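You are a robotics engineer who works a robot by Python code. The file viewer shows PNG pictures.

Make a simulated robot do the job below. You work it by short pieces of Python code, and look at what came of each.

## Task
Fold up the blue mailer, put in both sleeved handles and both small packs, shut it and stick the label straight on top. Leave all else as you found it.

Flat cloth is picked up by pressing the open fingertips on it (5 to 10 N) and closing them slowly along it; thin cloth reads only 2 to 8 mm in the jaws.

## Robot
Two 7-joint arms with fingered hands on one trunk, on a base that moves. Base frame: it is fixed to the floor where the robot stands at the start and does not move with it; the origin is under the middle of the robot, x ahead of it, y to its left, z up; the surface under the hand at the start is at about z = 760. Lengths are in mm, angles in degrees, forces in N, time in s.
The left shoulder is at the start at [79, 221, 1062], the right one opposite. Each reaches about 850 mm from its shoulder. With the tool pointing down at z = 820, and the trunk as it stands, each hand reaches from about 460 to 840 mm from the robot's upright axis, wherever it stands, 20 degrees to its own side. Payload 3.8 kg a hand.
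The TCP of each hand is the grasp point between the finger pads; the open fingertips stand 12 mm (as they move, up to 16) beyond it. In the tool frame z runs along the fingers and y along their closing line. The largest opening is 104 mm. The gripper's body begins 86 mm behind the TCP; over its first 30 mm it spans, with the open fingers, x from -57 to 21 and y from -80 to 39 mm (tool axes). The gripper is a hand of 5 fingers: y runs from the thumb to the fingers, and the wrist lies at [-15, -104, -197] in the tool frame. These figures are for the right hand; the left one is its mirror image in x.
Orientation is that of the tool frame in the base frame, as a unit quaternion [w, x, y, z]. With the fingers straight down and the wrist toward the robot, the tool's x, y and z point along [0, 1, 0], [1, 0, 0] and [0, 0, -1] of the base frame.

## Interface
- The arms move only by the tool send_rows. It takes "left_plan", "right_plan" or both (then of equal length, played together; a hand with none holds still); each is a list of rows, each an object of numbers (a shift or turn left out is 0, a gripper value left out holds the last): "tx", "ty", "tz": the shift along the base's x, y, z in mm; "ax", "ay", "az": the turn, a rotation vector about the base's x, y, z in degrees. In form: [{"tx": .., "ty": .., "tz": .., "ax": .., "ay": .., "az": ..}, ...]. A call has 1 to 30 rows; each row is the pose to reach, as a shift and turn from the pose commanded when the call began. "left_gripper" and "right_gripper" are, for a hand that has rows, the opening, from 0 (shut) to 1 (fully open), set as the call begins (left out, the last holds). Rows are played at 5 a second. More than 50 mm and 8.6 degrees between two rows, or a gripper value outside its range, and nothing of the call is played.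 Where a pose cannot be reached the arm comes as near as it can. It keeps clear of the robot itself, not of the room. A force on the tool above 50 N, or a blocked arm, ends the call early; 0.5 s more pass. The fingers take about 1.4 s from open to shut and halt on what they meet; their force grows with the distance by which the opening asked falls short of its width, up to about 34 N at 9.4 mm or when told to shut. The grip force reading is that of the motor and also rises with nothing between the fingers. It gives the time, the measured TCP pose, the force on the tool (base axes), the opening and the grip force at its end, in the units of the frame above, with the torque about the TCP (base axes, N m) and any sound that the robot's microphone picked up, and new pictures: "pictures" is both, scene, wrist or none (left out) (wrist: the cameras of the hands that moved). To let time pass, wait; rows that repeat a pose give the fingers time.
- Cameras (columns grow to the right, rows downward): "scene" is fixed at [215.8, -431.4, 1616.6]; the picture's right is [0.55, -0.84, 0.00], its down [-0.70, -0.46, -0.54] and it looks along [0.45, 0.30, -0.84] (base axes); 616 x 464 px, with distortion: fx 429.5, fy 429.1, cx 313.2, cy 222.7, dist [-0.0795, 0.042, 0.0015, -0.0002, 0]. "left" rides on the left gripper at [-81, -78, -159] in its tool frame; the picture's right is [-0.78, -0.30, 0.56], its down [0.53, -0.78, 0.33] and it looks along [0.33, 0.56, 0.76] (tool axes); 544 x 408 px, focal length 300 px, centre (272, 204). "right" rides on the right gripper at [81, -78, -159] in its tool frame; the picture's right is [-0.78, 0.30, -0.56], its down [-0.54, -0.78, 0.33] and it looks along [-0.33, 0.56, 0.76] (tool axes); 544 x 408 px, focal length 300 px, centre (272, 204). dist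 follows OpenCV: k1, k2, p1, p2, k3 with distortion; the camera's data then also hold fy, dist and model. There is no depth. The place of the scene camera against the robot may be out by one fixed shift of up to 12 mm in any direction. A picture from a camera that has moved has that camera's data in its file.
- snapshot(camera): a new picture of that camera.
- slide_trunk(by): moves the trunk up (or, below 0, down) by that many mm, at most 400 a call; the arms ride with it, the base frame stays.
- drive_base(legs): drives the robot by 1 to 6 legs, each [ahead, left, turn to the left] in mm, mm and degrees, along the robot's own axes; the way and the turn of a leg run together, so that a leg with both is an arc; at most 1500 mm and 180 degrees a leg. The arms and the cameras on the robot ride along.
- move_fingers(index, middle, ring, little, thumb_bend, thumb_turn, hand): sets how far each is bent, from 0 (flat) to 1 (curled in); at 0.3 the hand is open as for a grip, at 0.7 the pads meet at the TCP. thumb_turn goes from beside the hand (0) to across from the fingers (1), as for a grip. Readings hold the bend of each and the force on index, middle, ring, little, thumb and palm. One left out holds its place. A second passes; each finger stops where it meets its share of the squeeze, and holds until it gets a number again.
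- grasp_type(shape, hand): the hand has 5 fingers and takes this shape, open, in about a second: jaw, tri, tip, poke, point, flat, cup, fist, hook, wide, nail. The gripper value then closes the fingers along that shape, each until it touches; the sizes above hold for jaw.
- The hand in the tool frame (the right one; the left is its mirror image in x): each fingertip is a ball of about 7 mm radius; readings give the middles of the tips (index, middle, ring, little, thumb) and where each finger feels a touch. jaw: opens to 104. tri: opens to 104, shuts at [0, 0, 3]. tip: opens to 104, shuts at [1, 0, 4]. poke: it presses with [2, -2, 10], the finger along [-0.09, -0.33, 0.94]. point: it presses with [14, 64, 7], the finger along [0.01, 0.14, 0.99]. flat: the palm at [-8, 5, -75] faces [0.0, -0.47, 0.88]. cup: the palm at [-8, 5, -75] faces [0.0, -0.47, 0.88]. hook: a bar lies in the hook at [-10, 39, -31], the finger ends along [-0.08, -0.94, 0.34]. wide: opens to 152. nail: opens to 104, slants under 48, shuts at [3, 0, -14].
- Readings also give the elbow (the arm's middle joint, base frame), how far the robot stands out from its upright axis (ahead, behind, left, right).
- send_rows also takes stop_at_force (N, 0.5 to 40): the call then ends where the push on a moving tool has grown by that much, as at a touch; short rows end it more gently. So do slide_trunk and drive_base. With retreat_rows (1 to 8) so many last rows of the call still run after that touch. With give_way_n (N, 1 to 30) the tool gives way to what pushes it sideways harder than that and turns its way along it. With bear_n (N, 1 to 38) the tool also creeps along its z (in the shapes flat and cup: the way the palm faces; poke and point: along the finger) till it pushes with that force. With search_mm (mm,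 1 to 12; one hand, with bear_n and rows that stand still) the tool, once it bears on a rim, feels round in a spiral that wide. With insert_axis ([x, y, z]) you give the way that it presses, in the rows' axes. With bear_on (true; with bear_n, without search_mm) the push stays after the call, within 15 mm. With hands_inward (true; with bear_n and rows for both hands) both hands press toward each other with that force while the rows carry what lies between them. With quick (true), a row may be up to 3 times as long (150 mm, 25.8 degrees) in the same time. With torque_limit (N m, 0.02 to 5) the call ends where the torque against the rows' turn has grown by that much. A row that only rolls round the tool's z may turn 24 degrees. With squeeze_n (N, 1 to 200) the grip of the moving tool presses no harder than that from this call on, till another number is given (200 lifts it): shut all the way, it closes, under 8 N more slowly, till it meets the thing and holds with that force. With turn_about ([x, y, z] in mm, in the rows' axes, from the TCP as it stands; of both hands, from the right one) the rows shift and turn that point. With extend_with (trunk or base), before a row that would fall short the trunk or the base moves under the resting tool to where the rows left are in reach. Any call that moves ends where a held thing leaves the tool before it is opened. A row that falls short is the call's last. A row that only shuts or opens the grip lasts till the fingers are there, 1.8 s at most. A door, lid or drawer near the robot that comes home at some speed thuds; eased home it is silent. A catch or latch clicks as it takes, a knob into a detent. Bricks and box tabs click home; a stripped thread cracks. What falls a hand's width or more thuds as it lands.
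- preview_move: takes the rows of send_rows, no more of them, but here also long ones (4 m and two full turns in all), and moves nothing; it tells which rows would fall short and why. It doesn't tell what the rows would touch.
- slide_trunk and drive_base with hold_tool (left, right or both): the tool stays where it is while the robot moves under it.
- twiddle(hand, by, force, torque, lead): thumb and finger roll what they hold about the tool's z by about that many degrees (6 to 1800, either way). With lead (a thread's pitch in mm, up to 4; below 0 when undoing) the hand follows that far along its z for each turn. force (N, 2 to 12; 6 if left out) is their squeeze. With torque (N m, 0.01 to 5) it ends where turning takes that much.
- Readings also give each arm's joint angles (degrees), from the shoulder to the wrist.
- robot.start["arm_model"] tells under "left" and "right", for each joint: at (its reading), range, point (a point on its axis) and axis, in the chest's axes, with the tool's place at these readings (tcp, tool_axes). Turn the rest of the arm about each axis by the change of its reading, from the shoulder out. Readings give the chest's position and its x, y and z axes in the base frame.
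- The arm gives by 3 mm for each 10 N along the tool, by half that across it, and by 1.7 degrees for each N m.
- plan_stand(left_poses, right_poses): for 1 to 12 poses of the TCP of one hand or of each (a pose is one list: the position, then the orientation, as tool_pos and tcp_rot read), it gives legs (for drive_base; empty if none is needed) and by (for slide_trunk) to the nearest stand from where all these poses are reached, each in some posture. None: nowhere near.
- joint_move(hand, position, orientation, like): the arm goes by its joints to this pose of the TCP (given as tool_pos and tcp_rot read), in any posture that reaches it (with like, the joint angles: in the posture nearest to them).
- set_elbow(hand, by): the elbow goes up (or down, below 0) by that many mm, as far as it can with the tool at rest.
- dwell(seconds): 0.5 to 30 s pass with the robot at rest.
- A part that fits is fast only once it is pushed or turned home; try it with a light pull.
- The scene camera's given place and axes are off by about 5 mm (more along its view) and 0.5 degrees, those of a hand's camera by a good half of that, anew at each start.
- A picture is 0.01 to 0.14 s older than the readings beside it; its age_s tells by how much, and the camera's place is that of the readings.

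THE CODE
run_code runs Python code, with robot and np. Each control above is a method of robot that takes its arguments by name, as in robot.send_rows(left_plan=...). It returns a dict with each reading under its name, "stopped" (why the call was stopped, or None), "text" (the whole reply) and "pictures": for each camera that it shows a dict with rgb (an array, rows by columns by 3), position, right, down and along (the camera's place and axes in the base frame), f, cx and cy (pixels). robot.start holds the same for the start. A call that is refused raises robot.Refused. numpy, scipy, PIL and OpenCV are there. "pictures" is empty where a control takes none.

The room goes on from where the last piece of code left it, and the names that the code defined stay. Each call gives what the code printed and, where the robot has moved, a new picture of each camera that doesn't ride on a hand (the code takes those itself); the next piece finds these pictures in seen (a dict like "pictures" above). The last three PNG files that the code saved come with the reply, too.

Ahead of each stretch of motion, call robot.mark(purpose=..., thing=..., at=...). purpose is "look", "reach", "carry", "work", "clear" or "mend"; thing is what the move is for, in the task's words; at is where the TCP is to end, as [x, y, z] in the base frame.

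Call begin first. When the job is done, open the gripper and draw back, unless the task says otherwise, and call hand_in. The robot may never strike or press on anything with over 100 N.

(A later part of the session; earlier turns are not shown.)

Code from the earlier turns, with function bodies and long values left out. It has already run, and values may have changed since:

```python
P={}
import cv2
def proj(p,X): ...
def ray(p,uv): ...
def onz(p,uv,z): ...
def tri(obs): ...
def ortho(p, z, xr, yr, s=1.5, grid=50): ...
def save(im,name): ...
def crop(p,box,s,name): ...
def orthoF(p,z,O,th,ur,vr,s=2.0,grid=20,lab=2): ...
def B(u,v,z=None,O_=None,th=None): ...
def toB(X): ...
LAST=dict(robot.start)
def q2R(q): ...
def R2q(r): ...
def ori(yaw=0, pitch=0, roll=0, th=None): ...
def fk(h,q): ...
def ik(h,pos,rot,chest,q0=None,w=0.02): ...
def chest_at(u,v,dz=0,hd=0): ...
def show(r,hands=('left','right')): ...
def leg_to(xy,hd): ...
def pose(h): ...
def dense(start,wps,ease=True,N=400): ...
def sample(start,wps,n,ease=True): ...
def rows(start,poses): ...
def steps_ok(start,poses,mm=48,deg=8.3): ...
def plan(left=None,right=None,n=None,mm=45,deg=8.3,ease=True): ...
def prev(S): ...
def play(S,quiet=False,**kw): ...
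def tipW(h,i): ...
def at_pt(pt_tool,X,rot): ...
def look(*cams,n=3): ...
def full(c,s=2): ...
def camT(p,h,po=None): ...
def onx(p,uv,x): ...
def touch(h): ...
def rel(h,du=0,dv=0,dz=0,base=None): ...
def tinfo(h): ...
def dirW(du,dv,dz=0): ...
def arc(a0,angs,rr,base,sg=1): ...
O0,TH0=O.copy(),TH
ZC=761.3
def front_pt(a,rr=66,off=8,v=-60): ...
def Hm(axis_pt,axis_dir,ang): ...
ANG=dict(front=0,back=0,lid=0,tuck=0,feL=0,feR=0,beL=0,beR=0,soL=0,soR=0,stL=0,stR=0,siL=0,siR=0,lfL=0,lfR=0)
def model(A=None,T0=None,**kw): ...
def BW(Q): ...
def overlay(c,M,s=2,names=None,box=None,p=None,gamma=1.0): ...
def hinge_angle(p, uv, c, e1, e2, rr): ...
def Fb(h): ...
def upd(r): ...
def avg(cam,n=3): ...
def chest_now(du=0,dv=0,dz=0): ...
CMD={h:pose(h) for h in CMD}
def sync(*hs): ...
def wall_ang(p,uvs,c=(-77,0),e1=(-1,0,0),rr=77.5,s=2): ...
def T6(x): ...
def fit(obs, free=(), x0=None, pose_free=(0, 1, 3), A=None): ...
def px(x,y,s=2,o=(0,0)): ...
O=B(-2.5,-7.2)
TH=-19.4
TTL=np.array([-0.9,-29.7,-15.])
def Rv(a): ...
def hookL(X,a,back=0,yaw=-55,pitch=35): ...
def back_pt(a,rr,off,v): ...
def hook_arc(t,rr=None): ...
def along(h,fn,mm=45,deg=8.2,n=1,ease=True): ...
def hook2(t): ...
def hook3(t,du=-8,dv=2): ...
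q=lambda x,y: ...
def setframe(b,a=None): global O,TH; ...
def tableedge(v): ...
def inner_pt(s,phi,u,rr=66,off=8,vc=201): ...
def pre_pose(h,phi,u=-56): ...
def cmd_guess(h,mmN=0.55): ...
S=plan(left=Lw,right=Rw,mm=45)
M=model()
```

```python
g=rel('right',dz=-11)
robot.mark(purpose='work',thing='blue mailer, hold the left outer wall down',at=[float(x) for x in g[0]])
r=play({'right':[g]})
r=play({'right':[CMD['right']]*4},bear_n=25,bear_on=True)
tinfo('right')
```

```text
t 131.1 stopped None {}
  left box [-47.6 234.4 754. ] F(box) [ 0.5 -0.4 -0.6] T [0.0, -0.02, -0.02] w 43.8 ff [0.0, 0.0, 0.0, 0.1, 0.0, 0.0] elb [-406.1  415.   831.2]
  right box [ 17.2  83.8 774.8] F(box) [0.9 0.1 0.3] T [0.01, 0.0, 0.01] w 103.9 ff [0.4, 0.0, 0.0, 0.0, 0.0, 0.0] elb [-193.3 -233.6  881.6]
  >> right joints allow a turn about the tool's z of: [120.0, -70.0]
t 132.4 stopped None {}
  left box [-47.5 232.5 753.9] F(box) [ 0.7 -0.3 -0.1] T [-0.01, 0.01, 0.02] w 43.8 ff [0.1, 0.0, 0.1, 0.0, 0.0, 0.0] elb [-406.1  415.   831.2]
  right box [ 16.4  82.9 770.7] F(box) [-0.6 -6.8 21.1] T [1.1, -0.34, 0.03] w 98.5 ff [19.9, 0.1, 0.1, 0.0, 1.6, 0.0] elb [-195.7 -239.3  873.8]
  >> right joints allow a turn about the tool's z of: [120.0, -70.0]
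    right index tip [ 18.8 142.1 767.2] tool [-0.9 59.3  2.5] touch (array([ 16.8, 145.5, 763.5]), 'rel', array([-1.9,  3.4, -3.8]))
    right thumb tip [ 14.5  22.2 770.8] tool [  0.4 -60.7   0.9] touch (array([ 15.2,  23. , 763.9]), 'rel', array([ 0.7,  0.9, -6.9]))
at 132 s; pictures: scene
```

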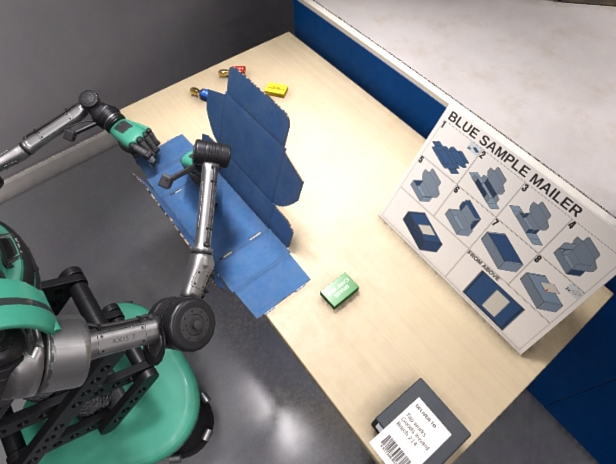

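```python
CMD['left']=pre_pose('left',-4)
Q=along('left',lambda s: pre_pose('left',-4+s*74),mm=14)
robot.mark(purpose='work',thing='blue mailer, pre-fold the left inner wall',at=[float(x) for x in pre_pose('left',135)[0]])
sync('left')
r=play({'left':Q})
tinfo('left');tinfo('right')
look('scene','left','right')
M=model(stL=35,siL=35)
save(overlay('scene',M,s=4,box=(80,60,340,320)),'scene.png'); save(overlay('left',M,s=2),'left.png'); save(overlay('right',M,s=2),'right.png')
```

```text
t 134.5 stopped None {}
  left box [-51.7 200.4 829.8] F(box) [-0.2  1.  -1. ] T [0.02, 0.02, 0.03] w 44.9 ff [0.0, 0.0, 0.0, 0.0, 1.9, 0.1] elb [-387.1  410.9  829.3]
  right box [ 17.9  84.  770.4] F(box) [ 0.6 -6.6 25.2] T [1.11, -0.35, -0.03] w 99.0 ff [22.3, 0.1, 0.0, 0.0, 2.7, 0.0] elb [-195.5 -238.5  873.7]
  >> left joints allow a turn about the tool's z of: [130.0, -210.0]
    left index tip [-50.9 188.1 860.3] tool [ -0.8  29.7 -14.2] touch None
    left thumb tip [-56.9 232.1 820.5] tool [ -0.8 -30.  -14.8] touch (array([-61.8, 223.5, 818.8]), 'rel', array([-4.9, -8.6, -1.6]))
    right index tip [ 19.  142.5 767.7] tool [ 0.5 58.6  2. ] touch (array([ 17.9, 145.1, 763.8]), 'rel', array([-1.1,  2.6, -3.9]))
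    right thumb tip [ 15.9  23.3 770.2] tool [  0.4 -60.7   0.9] touch (array([ 16.5,  23.9, 762.8]), 'rel', array([ 0.6,  0.6, -7.4]))
at 135 s; pictures: scene, scene.png, left.png, right.png
```

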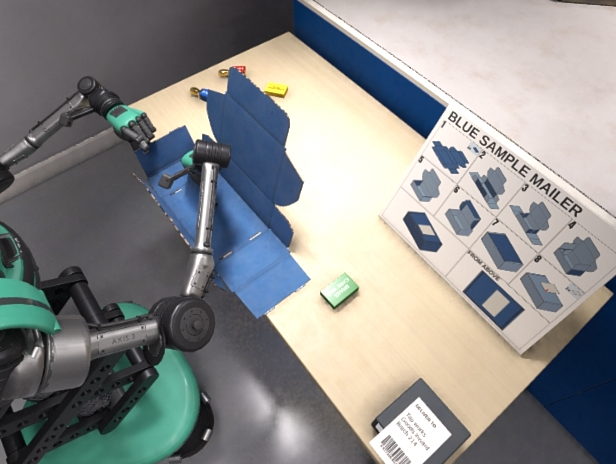

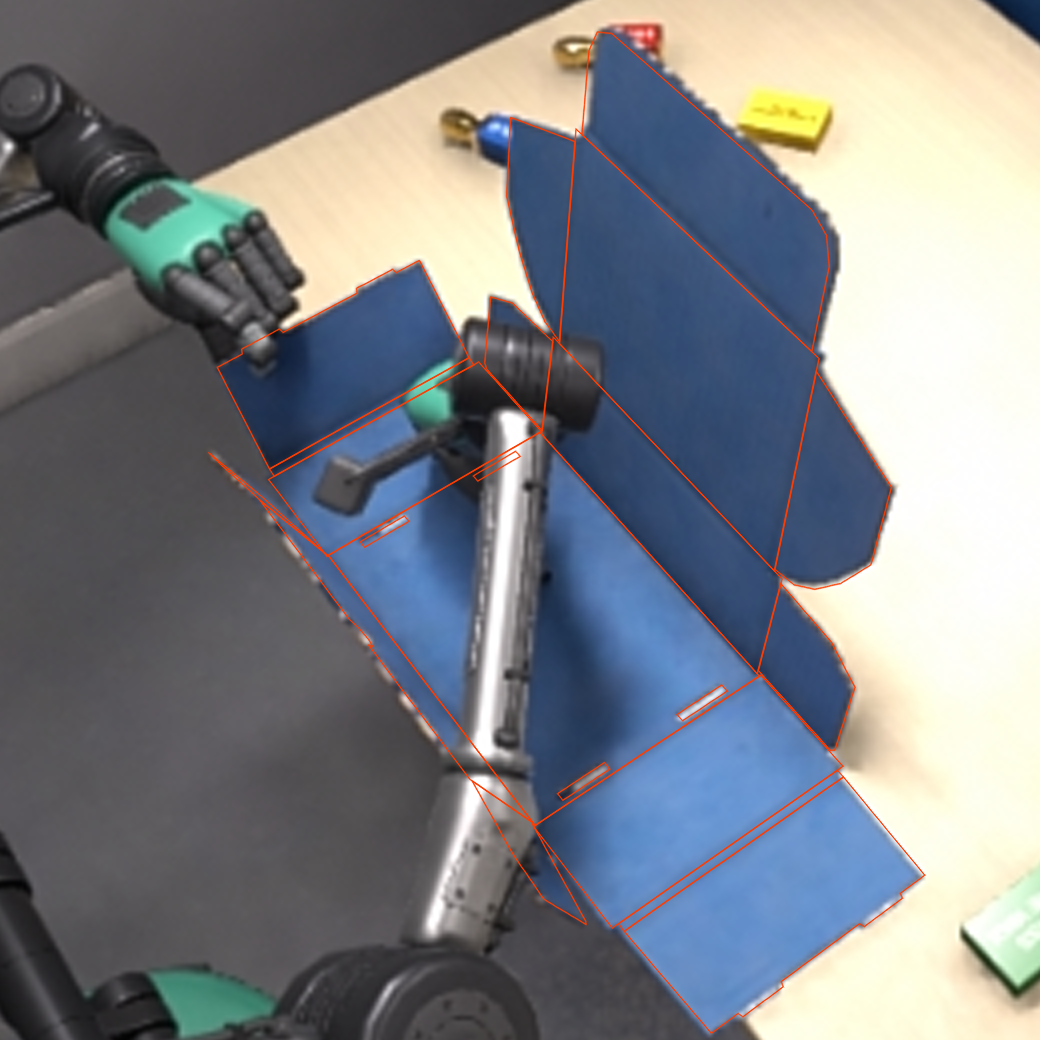

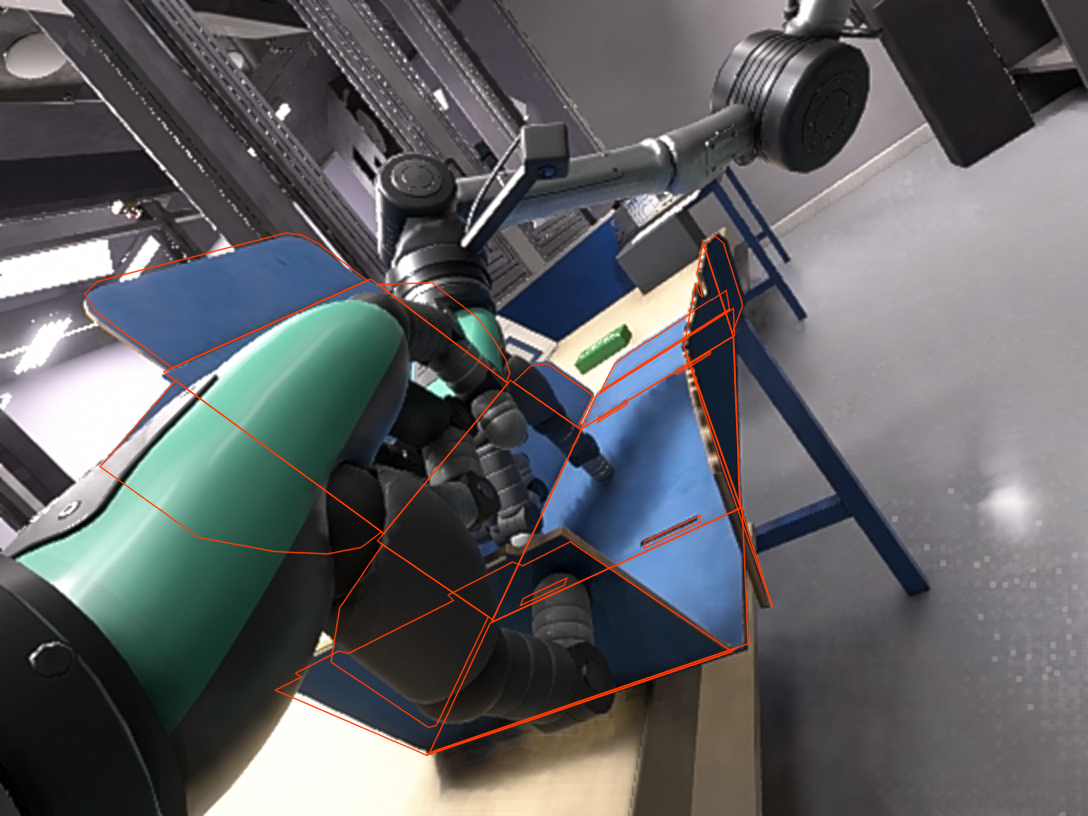

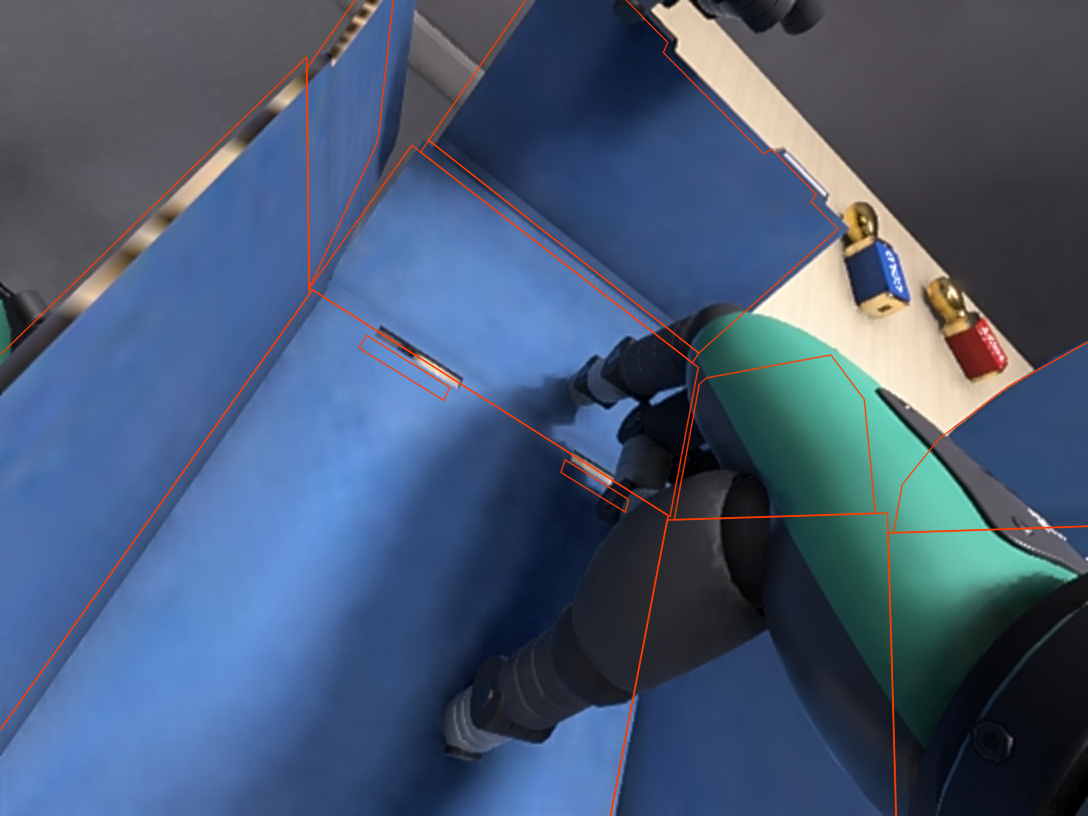

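```python
Q=along('left',lambda s: pre_pose('left',70+s*66),mm=14)
r=play({'left':Q})
tinfo('left');tinfo('right')
look('scene','left','right')
M=model(stL=68,siL=68)
save(overlay('scene',M,s=4,box=(80,60,340,320)),'scene.png'); full('left'); full('right')
```

```text
t 136.4 stopped None {}
  left box [-55.7 129.7 826.5] F(box) [0.2 1.4 0.4] T [0.03, -0.02, 0.02] w 44.3 ff [0.0, 0.0, 0.0, 0.0, 1.4, 0.0] elb [-368.7  376.2  807.6]
  right box [ 17.8  84.2 770.7] F(box) [-0.7 -6.  25. ] T [1.19, -0.38, 0.06] w 95.2 ff [22.6, 0.0, 0.0, 0.1, 2.4, 0.0] elb [-195.2 -240.9  874.8]
  >> left joints allow a turn about the tool's z of: [120.0, -210.0]
    left index tip [-56.3 121.5 858.4] tool [ -0.8  29.7 -14.2] touch None
    left thumb tip [-57.5 160.3 813. ] tool [ -0.8 -30.  -14.8] touch (array([-54.3, 156.8, 805.9]), 'rel', array([ 3.2, -3.4, -7.1]))
    right index tip [ 18.7 142.8 767.9] tool [ 0.5 58.6  2. ] touch (array([ 17.8, 146.3, 763.9]), 'rel', array([-0.9,  3.5, -4. ]))
    right thumb tip [ 17.1  26.3 769.9] tool [ -0.6 -57.9   1.6] touch (array([ 15.6,  23.2, 764.5]), 'rel', array([-1.5, -3.1, -5.4]))
at 137 s; pictures: scene, scene.png, left.png, right.png
```

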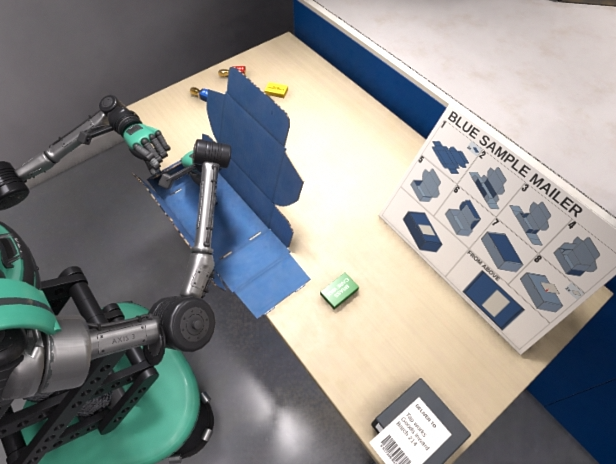

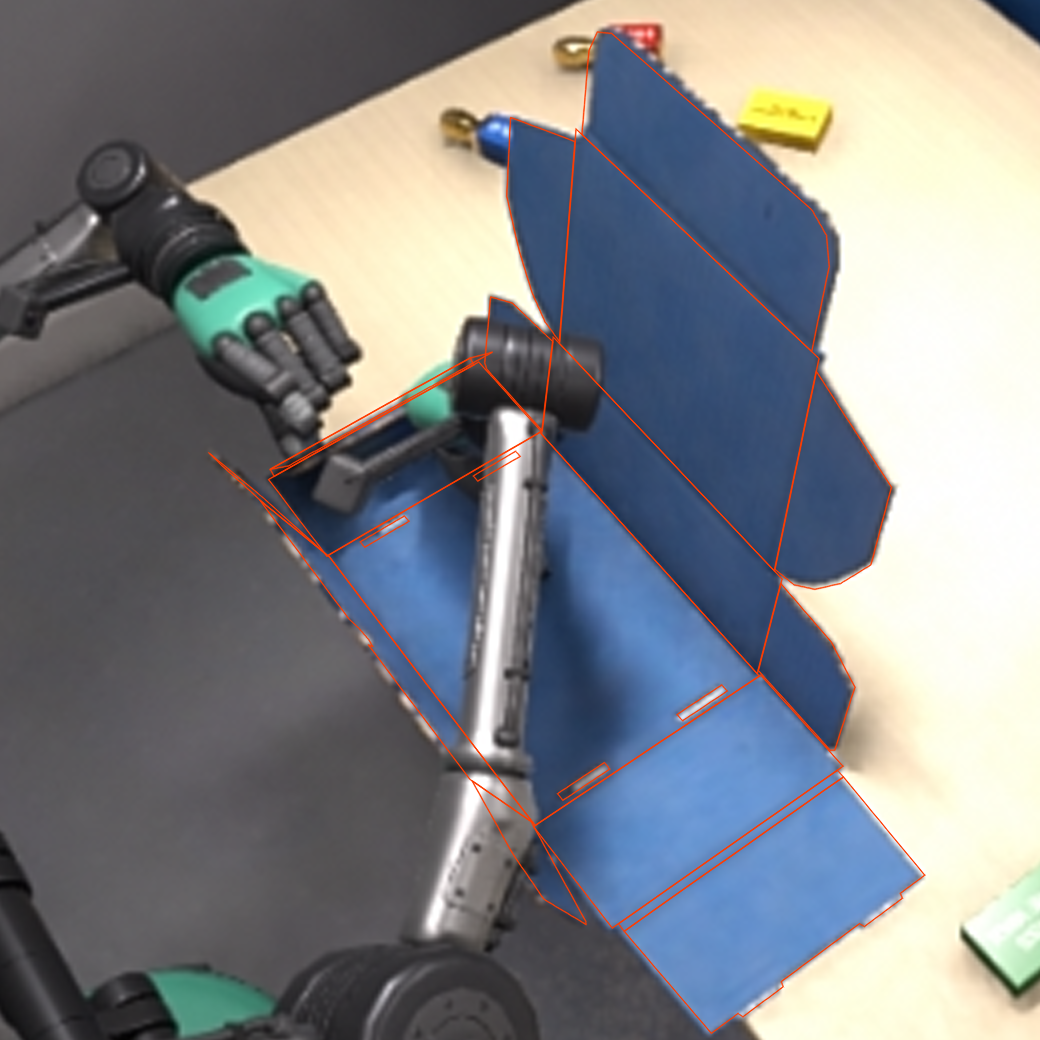

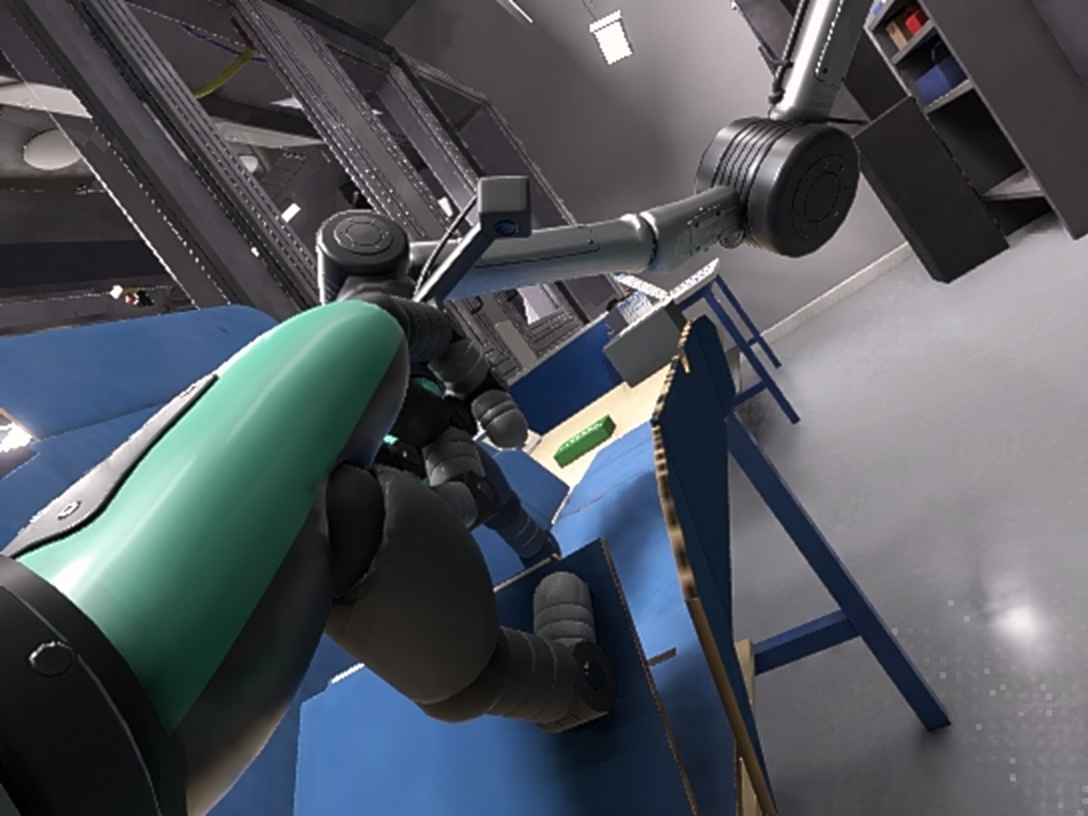

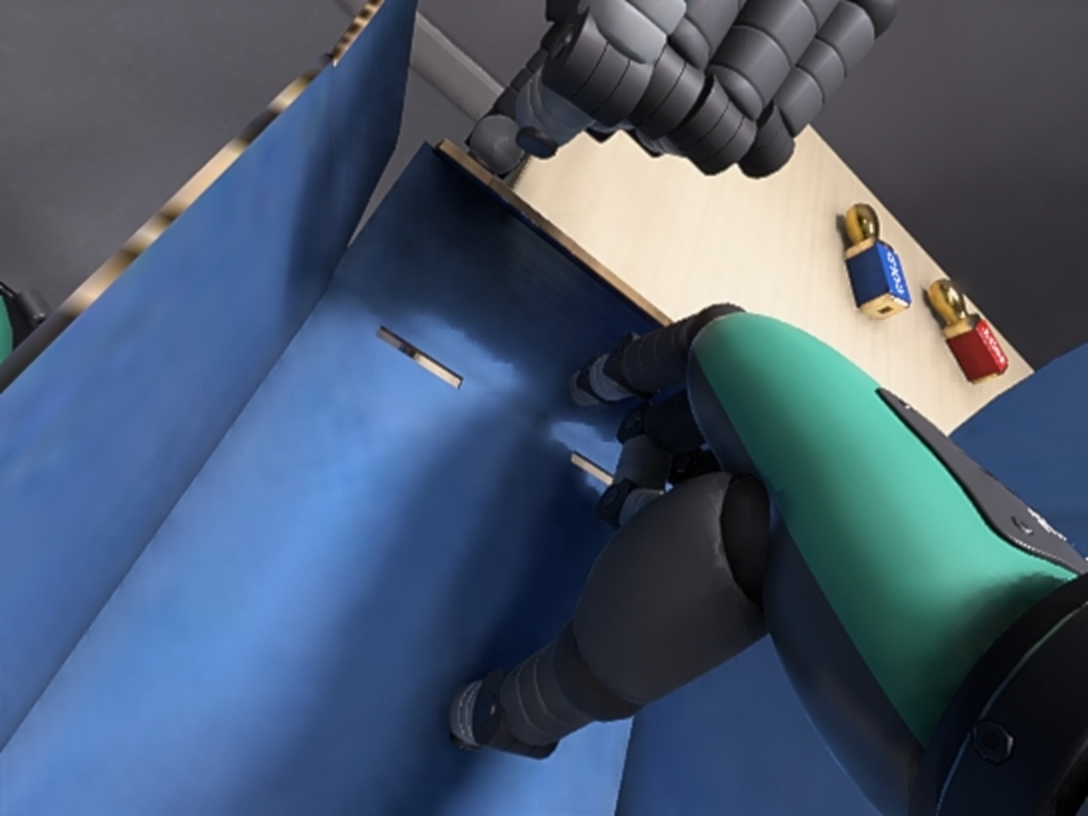

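```python
MCP=np.array([[12,27,-78],[-9,30,-80],[-28,28,-82],[-45,22,-86],[6,-45,-62.]])
FL=[88,97,91,75,66]
def chain(m,t,L,nd,fr=(0.46,0.29,0.25)):
    # 3 links with equal bends, bulging along nd
    d=t-m; D=np.linalg.norm(d); e=d/D; n=nd-e*(nd@e); n/=np.linalg.norm(n); l=np.array(fr)*max(L,D)
    lo,hi=0,2.0
    for _ in range(30):
        a=(lo+hi)/2; z=sum(l[i]*np.exp(-1j*a*i) for i in range(3))
        if abs(z)>D: lo=a
        else: hi=a
    ph=-np.angle(z); pts=[m]; w=0
    for i in range(3):
        w=w+l[i]*np.exp(1j*(ph-a*i)); pts.append(m+e*w.real+n*w.imag)
    return np.array(pts)
def seg(a,b,r0,r1,step=5):
    n=max(2,int(np.linalg.norm(np.array(b)-a)/step)+1); s=np.linspace(0,1,n)[:,None]
    return np.c_[np.array(a)+(np.array(b,float)-a)*s,r0+(r1-r0)*s]
def hand_model(tipsR,h):
    # tipsR: tips of the RIGHT hand in its tool frame
    parts={}
    for i,n in enumerate(('index','middle','ring','little')):
        t=np.array(tipsR[i],float); d=t-MCP[i]; nd=np.array([0,d[2],-d[1]])
        c=chain(MCP[i],t,FL[i],nd)
        parts[n]=np.vstack([seg(c[0],c[1],10,9),seg(c[1],c[2],9,8),seg(c[2],c[3],8,7.3)])
        parts['palm'+n]=seg(MCP[i]+[0,-4,-4],np.array([-15+(MCP[i][0]+15)*0.55,-48,-132]),12,20)
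    t=np.array(tipsR[4],float); d=t-MCP[4]; nd=np.array([0,-d[2],d[1]])
    c=chain(MCP[4],t,FL[4],nd,fr=(0.58,0.41,0.01))
    parts['thumb']=np.vstack([seg(c[0],c[1],11,9.5),seg(c[1],c[3],9.5,7.5)])
    parts['thenar']=seg(MCP[4]+[-2,4,-10],[0,-35,-100],15,21)
    parts['wrist']=seg([-15,-62,-142],[-15,-104,-197],30,38)
    parts['cam']=np.vstack([seg([81,-78,-159],[86,-86,-172],20,20),seg([81,-84,-170],[15,-85,-170],8,8)])
    if h=='left':
        for k in parts: parts[k]=parts[k]*[-1,1,1,1]
    return parts
def tipsR_now(h):
    t=np.array(LAST[h+'_fingertips'],float)
    return t*[-1,1,1] if h=='left' else t
def draw_hand(im,p,h,ps=None,parts=None,s=2,off=(0,0),col=(255,255,0),every=2):
    ps=ps or pose(h); parts=parts or hand_model(tipsR_now(h),h)
    for n,Q in parts.items():
        for q in Q[::every]:
            W=ps[0]+ps[1].apply(q[:3]); z=(W-p['position'])@p['along']
            if z<30: continue
            uv=(proj(p,W)+0.5-off)*s
            if np.abs(uv).max()<5000: cv2.circle(im,tuple(np.round(uv).astype(int)),int(p['f']*q[3]/z*s),col,1,cv2.LINE_AA)
    return im
def big(c,s,box=None):
    im=cv2.resize(P[c]['rgb'],None,fx=s,fy=s,interpolation=cv2.INTER_CUBIC)
    return im if box is None else np.ascontiguousarray(im[box[1]*s:box[3]*s,box[0]*s:box[2]*s])
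im=big('scene',8,(90,85,240,215)); draw_hand(im,P['scene'],'left',s=8,off=(90,85),every=3); save(im,'a.png')
im=big('right',2); draw_hand(im,P['right'],'left'); pr={k:v for k,v in hand_model(tipsR_now('right'),'right').items() if k in('index','thumb','thenar','middle')}; draw_hand(im,P['right'],'right',parts=pr,col=(255,0,0)); save(im,'b.png')
im=big('left',2); draw_hand(im,P['left'],'right'); pr={k:v for k,v in hand_model(tipsR_now('left'),'left').items() if k in('index','thumb','thenar','middle')}; draw_hand(im,P['left'],'left',parts=pr,col=(255,0,0)); save(im,'c.png')
```

```text
at 137 s; pictures: a.png, b.png, c.png
```

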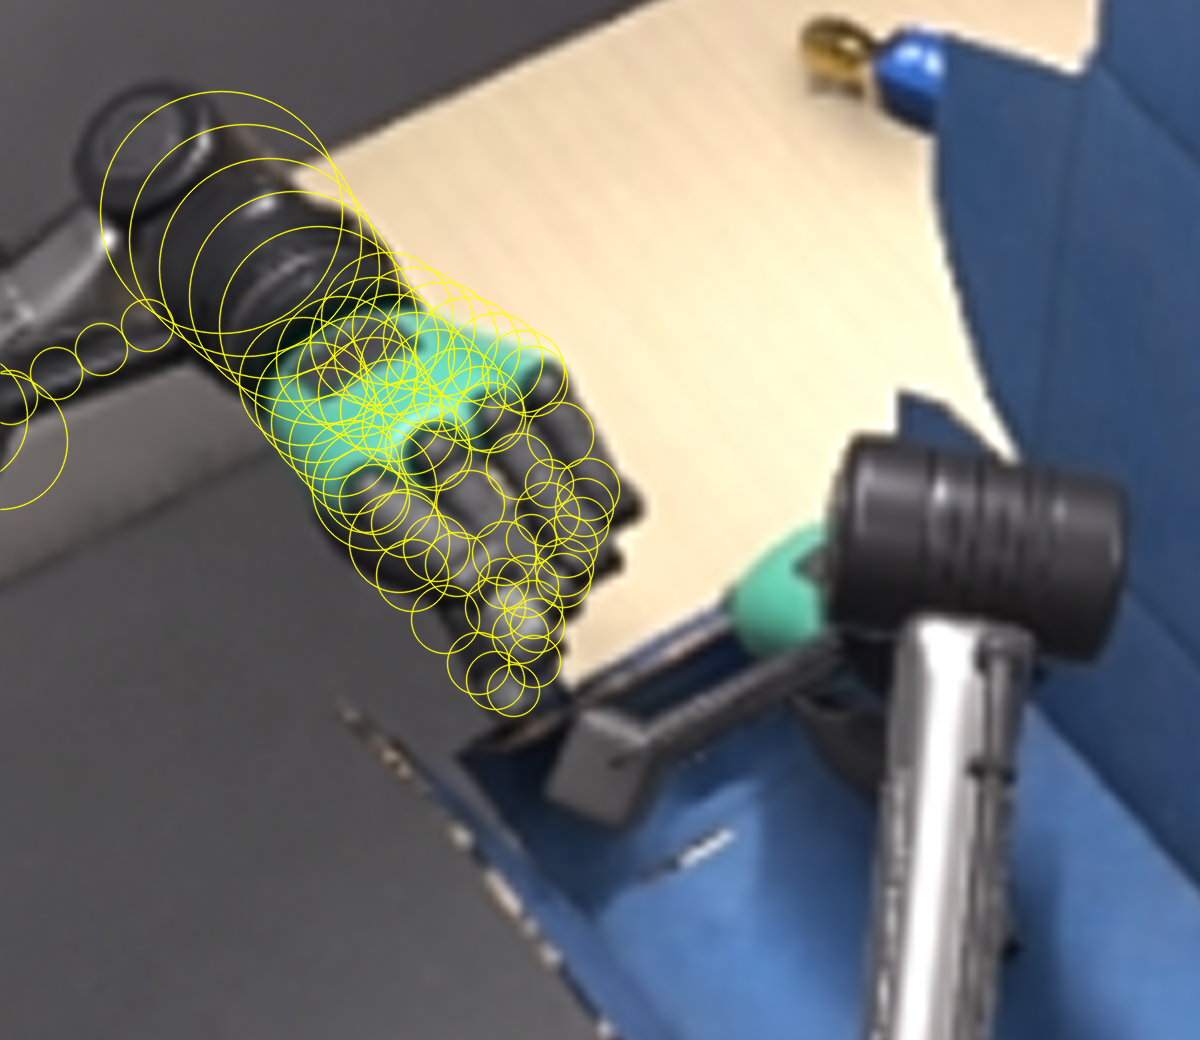

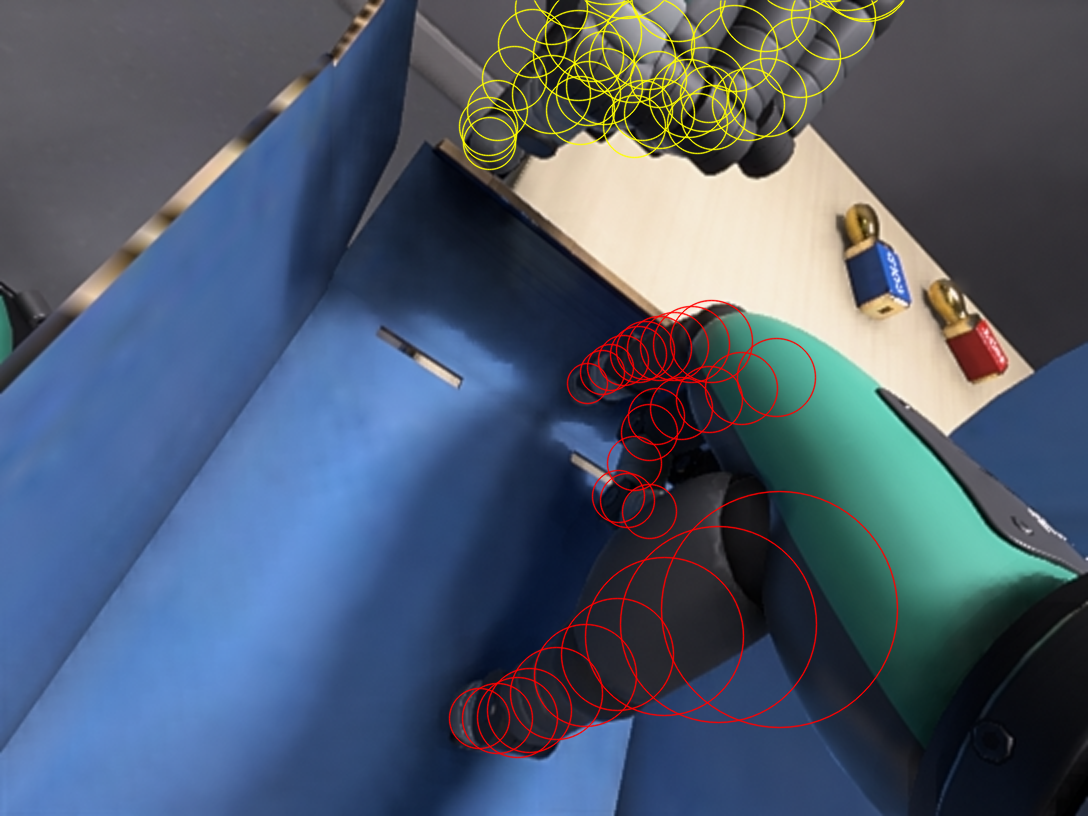

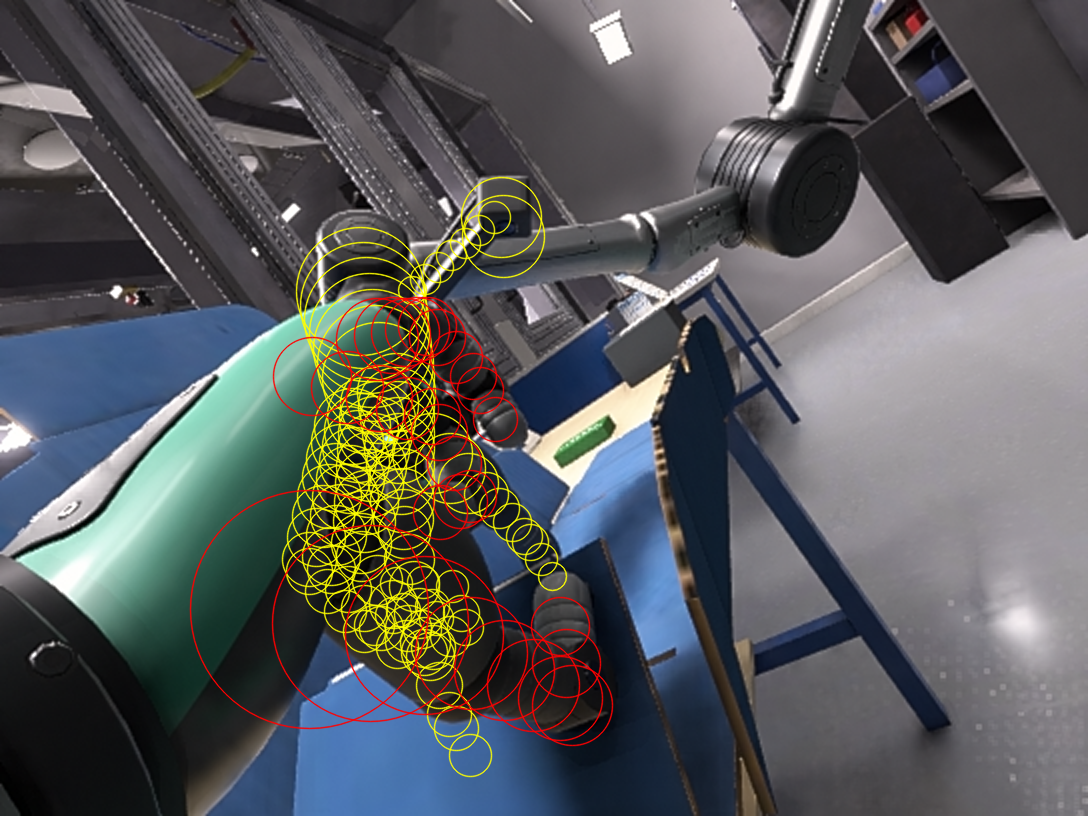

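```python
FL[:]=[88,99,96,82,66]
JO=np.array([[6,59,3],[-11,59,4],[-28,60,0],[-43,57,-19],[0,-60,2.]]); JS=np.array([[6,7,4],[-11,7,4],[-27,8,0],[-42,10,-12],[0,-8,3.]])
def jaw_tips(g): return JS+(JO-JS)*g
NAIL43=tipsR_now('left').copy(); NAIL100=tipsR_now('right').copy(); NAIL100[4]=[0,-59.8,2.5]
_HM={}
def HM(tips,h):
    k=(h,np.round(tips,1).tobytes())
    if k not in _HM: _HM[k]=hand_model(tips,h)
    return _HM[k]
def toBW(W):
    c,s=np.cos(np.radians(TH)),np.sin(np.radians(TH)); d=W[:,:2]-O
    return np.c_[c*d[:,0]+s*d[:,1],-s*d[:,0]+c*d[:,1],W[:,2]]
def hand_at(ps,tips,h): return {n:np.c_[toBW(ps[0]+ps[1].apply(Q[:,:3])),Q[:,3]] for n,Q in HM(tips,h).items()}
from matplotlib.path import Path as _Path
def dist_poly(X,Q):
    n=np.zeros(3)
    for a,b in zip(Q,np.roll(Q,-1,0)): n+=np.cross(a-Q[0],b-Q[0])
    n/=np.linalg.norm(n); e1=(Q[1]-Q[0]); e1/=np.linalg.norm(e1); e2=np.cross(n,e1)
    q=np.c_[(Q-Q[0])@e1,(Q-Q[0])@e2]; x=np.c_[(X-Q[0])@e1,(X-Q[0])@e2]; dn=(X-Q[0])@n
    ins=_Path(q).contains_points(x); de=np.full(len(X),1e9)
    for a,b in zip(q,np.roll(q,-1,0)):
        t=np.clip((x-a)@(b-a)/((b-a)@(b-a)),0,1); de=np.minimum(de,np.linalg.norm(x-a-t[:,None]*(b-a),axis=1))
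    return np.hypot(dn,np.where(ins,0,de))
def edge_u(v):
    # table's front edge in the current box frame
    c,s=np.cos(np.radians(TH0)),np.sin(np.radians(TH0)); return np.array([tableedge(x) for x in np.atleast_1d(v)])
def clear(ps,tips,h,M,other=None,lim=10,skip=('slot',),extra=None):
    Hd=hand_at(ps,tips,h); out={}
    allS=np.vstack(list(Hd.values())); nm=np.concatenate([[n]*len(Q) for n,Q in Hd.items()])
    for n,Q in M.items():
        if n.startswith(tuple(skip)): continue
        d=dist_poly(allS[:,:3],Q)-allS[:,3]-0.8; i=d.argmin(); out[n]=(d[i],nm[i])
    e0,e1=tableedge(0),tableedge(270); ue=e0+(e1-e0)*allS[:,1]/270
    d=np.hypot(np.maximum(ue-allS[:,0],0),np.maximum(allS[:,2]-760.7,0))-allS[:,3]; i=d.argmin(); out['table']=(d[i],nm[i])
    if other is not None:
        o=np.vstack(list(other.values())); D=np.linalg.norm(allS[:,None,:3]-o[None,:,:3],axis=2)-allS[:,None,3]-o[None,:,3]; i=np.unravel_index(D.argmin(),D.shape); out['other']=(D[i]-10,nm[i[0]])
    return ' '.join(f'{k}:{v[1]} {v[0]:.0f}' for k,v in out.items() if v[0]<lim)
print(tableedge(0),tableedge(270))
print(clear(pose('left'),NAIL43,'left',model(stL=68,siL=68),hand_at(pose('right'),NAIL100,'right')))
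print(clear(pose('right'),NAIL100,'right',model(stL=68,siL=68)))
def ear_state(which,s,th,w0,r=55,hh=35,off=8.3):
    Me=np.interp(th,[-10,0,35,70,180],[0,0.02,0.1,0.075,0.065]); w=w0+Me*np.cos(np.radians(th))*hh/r/0.004
    k=-1 if which=='f' else 1; a=np.radians(w); t=np.radians(th)
    up=np.array([k*np.cos(a),0,np.sin(a)]); nin=np.array([-k*np.sin(a),0,np.cos(a)]); ev=np.array([0,s,0.])
    d=ev*np.cos(t)+nin*np.sin(t); nout=ev*np.sin(t)-nin*np.cos(t)
    return w,np.array([77*k,118*s,ZC])+up*hh+d*r+nout*off
def mir(p,h): return np.array(p)*([-1,1,1] if h=='left' else 1)
Bh=at_pt(mir(NAIL100[0],'right'),(17,-30,768),ori(88,-3,0)); oth=hand_at(Bh,NAIL100,'right')
g=0.5; T=jaw_tips(g)
for psi in (30,62):
  print('psi',psi)
  for th in (-14,0,20,45,70,90,120,140,157):
    w,X=ear_state('f',1,th,74); f=np.clip(th/157,0,1)
    ps=at_pt(mir(T[4],'left'),X,ori(-35-35*f,25-10*f,0))
    print('F',th,round(w),X.round(0),clear(ps,T,'left',model(front=w,feL=max(th,-8),stL=psi/2,siL=psi/2),oth))
  for th in (-4,0,20,45,70,90,120,140,157):
    w,X=ear_state('b',1,th,71.4,r=58,hh=40); f=np.clip(th/90,0,1)
    ps=at_pt(mir(T[0],'left'),X,ori(-10,10-10*f,-28+20*f))
    print('B',th,round(w),X.round(0),clear(ps,T,'left',model(back=w,feL=82,beL=max(th,0),stL=psi/2,siL=psi/2),oth))
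```

```text
Traceback (most recent call last):
  File "code75", line 14, in <module>
    from matplotlib.path import Path as _Path
ModuleNotFoundError: No module named 'matplotlib'
at 137 s; pictures: none, as the robot has not moved
```

```python
def _inside(q,x):
    ins=np.zeros(len(x),bool)
    for a,b in zip(q,np.roll(q,-1,0)):
        if abs(b[1]-a[1])<1e-9: continue
        ins^=((a[1]>x[:,1])!=(b[1]>x[:,1]))&(x[:,0]<(b[0]-a[0])*(x[:,1]-a[1])/(b[1]-a[1])+a[0])
    return ins
def dist_poly(X,Q):
    n=np.zeros(3)
    for a,b in zip(Q,np.roll(Q,-1,0)): n+=np.cross(a-Q[0],b-Q[0])
    n/=np.linalg.norm(n); e1=(Q[1]-Q[0]); e1/=np.linalg.norm(e1); e2=np.cross(n,e1)
    q=np.c_[(Q-Q[0])@e1,(Q-Q[0])@e2]; x=np.c_[(X-Q[0])@e1,(X-Q[0])@e2]; dn=(X-Q[0])@n
    ins=_inside(q,x); de=np.full(len(X),1e9)
    for a,b in zip(q,np.roll(q,-1,0)):
        t=np.clip((x-a)@(b-a)/((b-a)@(b-a)),0,1); de=np.minimum(de,np.linalg.norm(x-a-t[:,None]*(b-a),axis=1))
    return np.hypot(dn,np.where(ins,0,de))
def clear(ps,tips,h,M,other=None,lim=10,skip=('slot',),extra=None):
    Hd=hand_at(ps,tips,h); out={}
    allS=np.vstack(list(Hd.values())); nm=np.concatenate([[n]*len(Q) for n,Q in Hd.items()])
    for n,Q in M.items():
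        if n.startswith(tuple(skip)): continue
        d=dist_poly(allS[:,:3],Q)-allS[:,3]-0.8; i=d.argmin(); out[n]=(d[i],nm[i])
    e0,e1=tableedge(0),tableedge(270); ue=e0+(e1-e0)*allS[:,1]/270
    d=np.hypot(np.maximum(ue-allS[:,0],0),np.maximum(allS[:,2]-760.7,0))-allS[:,3]; i=d.argmin(); out['table']=(d[i],nm[i])
    if other is not None:
        o=np.vstack(list(other.values())); D=np.linalg.norm(allS[:,None,:3]-o[None,:,:3],axis=2)-allS[:,None,3]-o[None,:,3]; i=np.unravel_index(D.argmin(),D.shape); out['other-10']=(D[i]-10,nm[i[0]])
    return ' '.join(f'{k}:{v[1]} {v[0]:.0f}' for k,v in out.items() if v[0]<lim)
print(tableedge(0),tableedge(270))
print(clear(pose('left'),NAIL43,'left',model(stL=68,siL=68),hand_at(pose('right'),NAIL100,'right')))
print(clear(pose('right'),NAIL100,'right',model(stL=68,siL=68)))
def ear_state(which,s,th,w0,r=55,hh=35,off=8.3):
    Me=np.interp(th,[-10,0,35,70,180],[0,0.02,0.1,0.075,0.065]); w=w0+Me*np.cos(np.radians(th))*hh/r/0.004
    k=-1 if which=='f' else 1; a=np.radians(w); t=np.radians(th)
    up=np.array([k*np.cos(a),0,np.sin(a)]); nin=np.array([-k*np.sin(a),0,np.cos(a)]); ev=np.array([0,s,0.])
    d=ev*np.cos(t)+nin*np.sin(t); nout=ev*np.sin(t)-nin*np.cos(t)
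    return w,np.array([77*k,118*s,ZC])+up*hh+d*r+nout*off
def mir(p,h): return np.array(p)*([-1,1,1] if h=='left' else 1)
Bh=at_pt(mir(NAIL100[0],'right'),(17,-30,768),ori(88,-3,0)); oth=hand_at(Bh,NAIL100,'right')
g=0.5; T=jaw_tips(g)
for psi in (30,62):
  print('psi',psi)
  for th in (-14,0,20,45,70,90,120,140,157):
    w,X=ear_state('f',1,th,74); f=np.clip(th/157,0,1)
    ps=at_pt(mir(T[4],'left'),X,ori(-35-35*f,25-10*f,0))
    print('F',th,round(w),X.round(0),clear(ps,T,'left',model(front=w,feL=max(th,-8),stL=psi/2,siL=psi/2),oth))
  for th in (-4,0,20,45,70,90,120,140,157):
    w,X=ear_state('b',1,th,71.4,r=58,hh=40); f=np.clip(th/90,0,1)
    ps=at_pt(mir(T[0],'left'),X,ori(-10,10-10*f,-28+20*f))
    print('B',th,round(w),X.round(0),clear(ps,T,'left',model(back=w,feL=82,beL=max(th,0),stL=psi/2,siL=psi/2),oth))
```

```text
-45.78036304523047 -37.92806739194402
siL:thumb -3
base:thumb -1 soL:index -2 siL:index 5 table:index -0
psi 30
F -14 74 [-107.  169.  789.] feL:thumb 6
F 0 77 [-93. 173. 794.] feL:thumb 0
F 20 84 [-70. 173. 797.] feL:thumb 0
F 45 84 [-48. 163. 799.] feL:thumb 0
F 70 78 [-36. 145. 806.] feL:thumb 0
F 90 74 [-34. 126. 810.] feL:thumb 0
F 120 68 [-42.  98. 813.] feL:thumb 0
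F 140 66 [-53.  81. 810.] feL:thumb 0
F 157 64 [-66.  71. 805.] feL:thumb 0
B -4 73 [100. 175. 796.] beL:index 4
B 0 75 [ 95. 176. 798.] beL:index 0
B 20 82 [ 71. 175. 803.] beL:index 0
B 45 83 [ 47. 165. 805.] beL:index 0
B 70 76 [ 37. 146. 813.] beL:index 0
B 90 71 [ 35. 126. 818.] feL:thumb 9 beL:index -1
B 120 65 [ 44.  96. 820.] feL:thumb 2 beL:index -2
B 140 62 [ 57.  79. 817.] beL:index -1
B 157 61 [ 70.  68. 811.] back:ring 9 beL:middle -5
psi 62
F -14 74 [-107.  169.  789.] feL:thumb 6
F 0 77 [-93. 173. 794.] feL:thumb 0
F 20 84 [-70. 173. 797.] feL:thumb 0
F 45 84 [-48. 163. 799.] feL:thumb 0
F 70 78 [-36. 145. 806.] feL:thumb 0
F 90 74 [-34. 126. 810.] feL:thumb 0
F 120 68 [-42.  98. 813.] feL:thumb 0
F 140 66 [-53.  81. 810.] feL:thumb 0
F 157 64 [-66.  71. 805.] feL:thumb 0
B -4 73 [100. 175. 796.] beL:index 4 siL:thenar 10
B 0 75 [ 95. 176. 798.] beL:index 0
B 20 82 [ 71. 175. 803.] beL:index 0 siL:little -2
B 45 83 [ 47. 165. 805.] beL:index 0 siL:little 1
B 70 76 [ 37. 146. 813.] beL:index 0
B 90 71 [ 35. 126. 818.] feL:thumb 9 beL:index -1
B 120 65 [ 44.  96. 820.] feL:thumb 2 beL:index -2
B 140 62 [ 57.  79. 817.] beL:index -1
B 157 61 [ 70.  68. 811.] back:ring 9 beL:middle -5
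at 137 s; pictures: none, as the robot has not moved
```

```python
hov=at_pt(TTL,(-104,226,826),ori(-52,32,0))
wps=[pre_pose('left',p,u) for p,u in ((120,-56),(100,-56),(82,-58),(68,-66))]+[at_pt(TTL,inner_pt(1,60,-86),ori(-70,39,0)),hov]
S=plan(left=wps,mm=26)
for q in S['left'][-5:]: print(toB(q[0]).round(0),clear(q,NAIL43,'left',model(stL=30,siL=30)))
print('jaw',clear(hov,jaw_tips(1),'left',model(stL=30,siL=30),lim=20))
prev(S)
robot.mark(purpose='clear',thing='blue mailer, left inner wall',at=[float(x) for x in hov[0]])
r=play(S)
look('scene','left','right')
M=model(stL=25,siL=25)
save(overlay('scene',M,s=4,box=(80,60,340,320)),'scene.png'); save(overlay('left',M,s=2),'left.png'); save(overlay('right',M,s=2),'right.png')
```

```text
[-77. 210. 822.] 
[-80. 209. 823.] 
[-81. 207. 824.] 
[-82. 204. 827.] 
[-83. 200. 829.] 
jaw 
preview 11 rows: every row is in reach
left fingertips at the last pose, as now bent (base frame): [[549.0, 277.0, 857.0], [542.0, 324.0, 866.0], [554.0, 336.0, 872.0], [564.0, 345.0, 877.0], [530.0, 325.0, 826.0]]
t 142.3 stopped None {}
  left box [-82.1 201.1 828.7] F(box) [-0.7 -0.2  0.1] T [0.01, 0.02, -0.02] w 44.1 ff [0.0, 0.1, 0.0, 0.1, 0.0, 0.1] elb [-499.5  407.2  839.6]
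  right box [ 17.   85.3 770.9] F(box) [-0.6 -2.2 24.1] T [1.14, -0.32, -0.08] w 86.9 ff [22.1, 0.0, 0.1, 0.0, 3.2, 0.0] elb [-195.3 -236.2  875.6]
  >> left joints allow a turn about the tool's z of: [180.0, -20.0]
at 143 s; pictures: scene, scene.png, left.png, right.png
```

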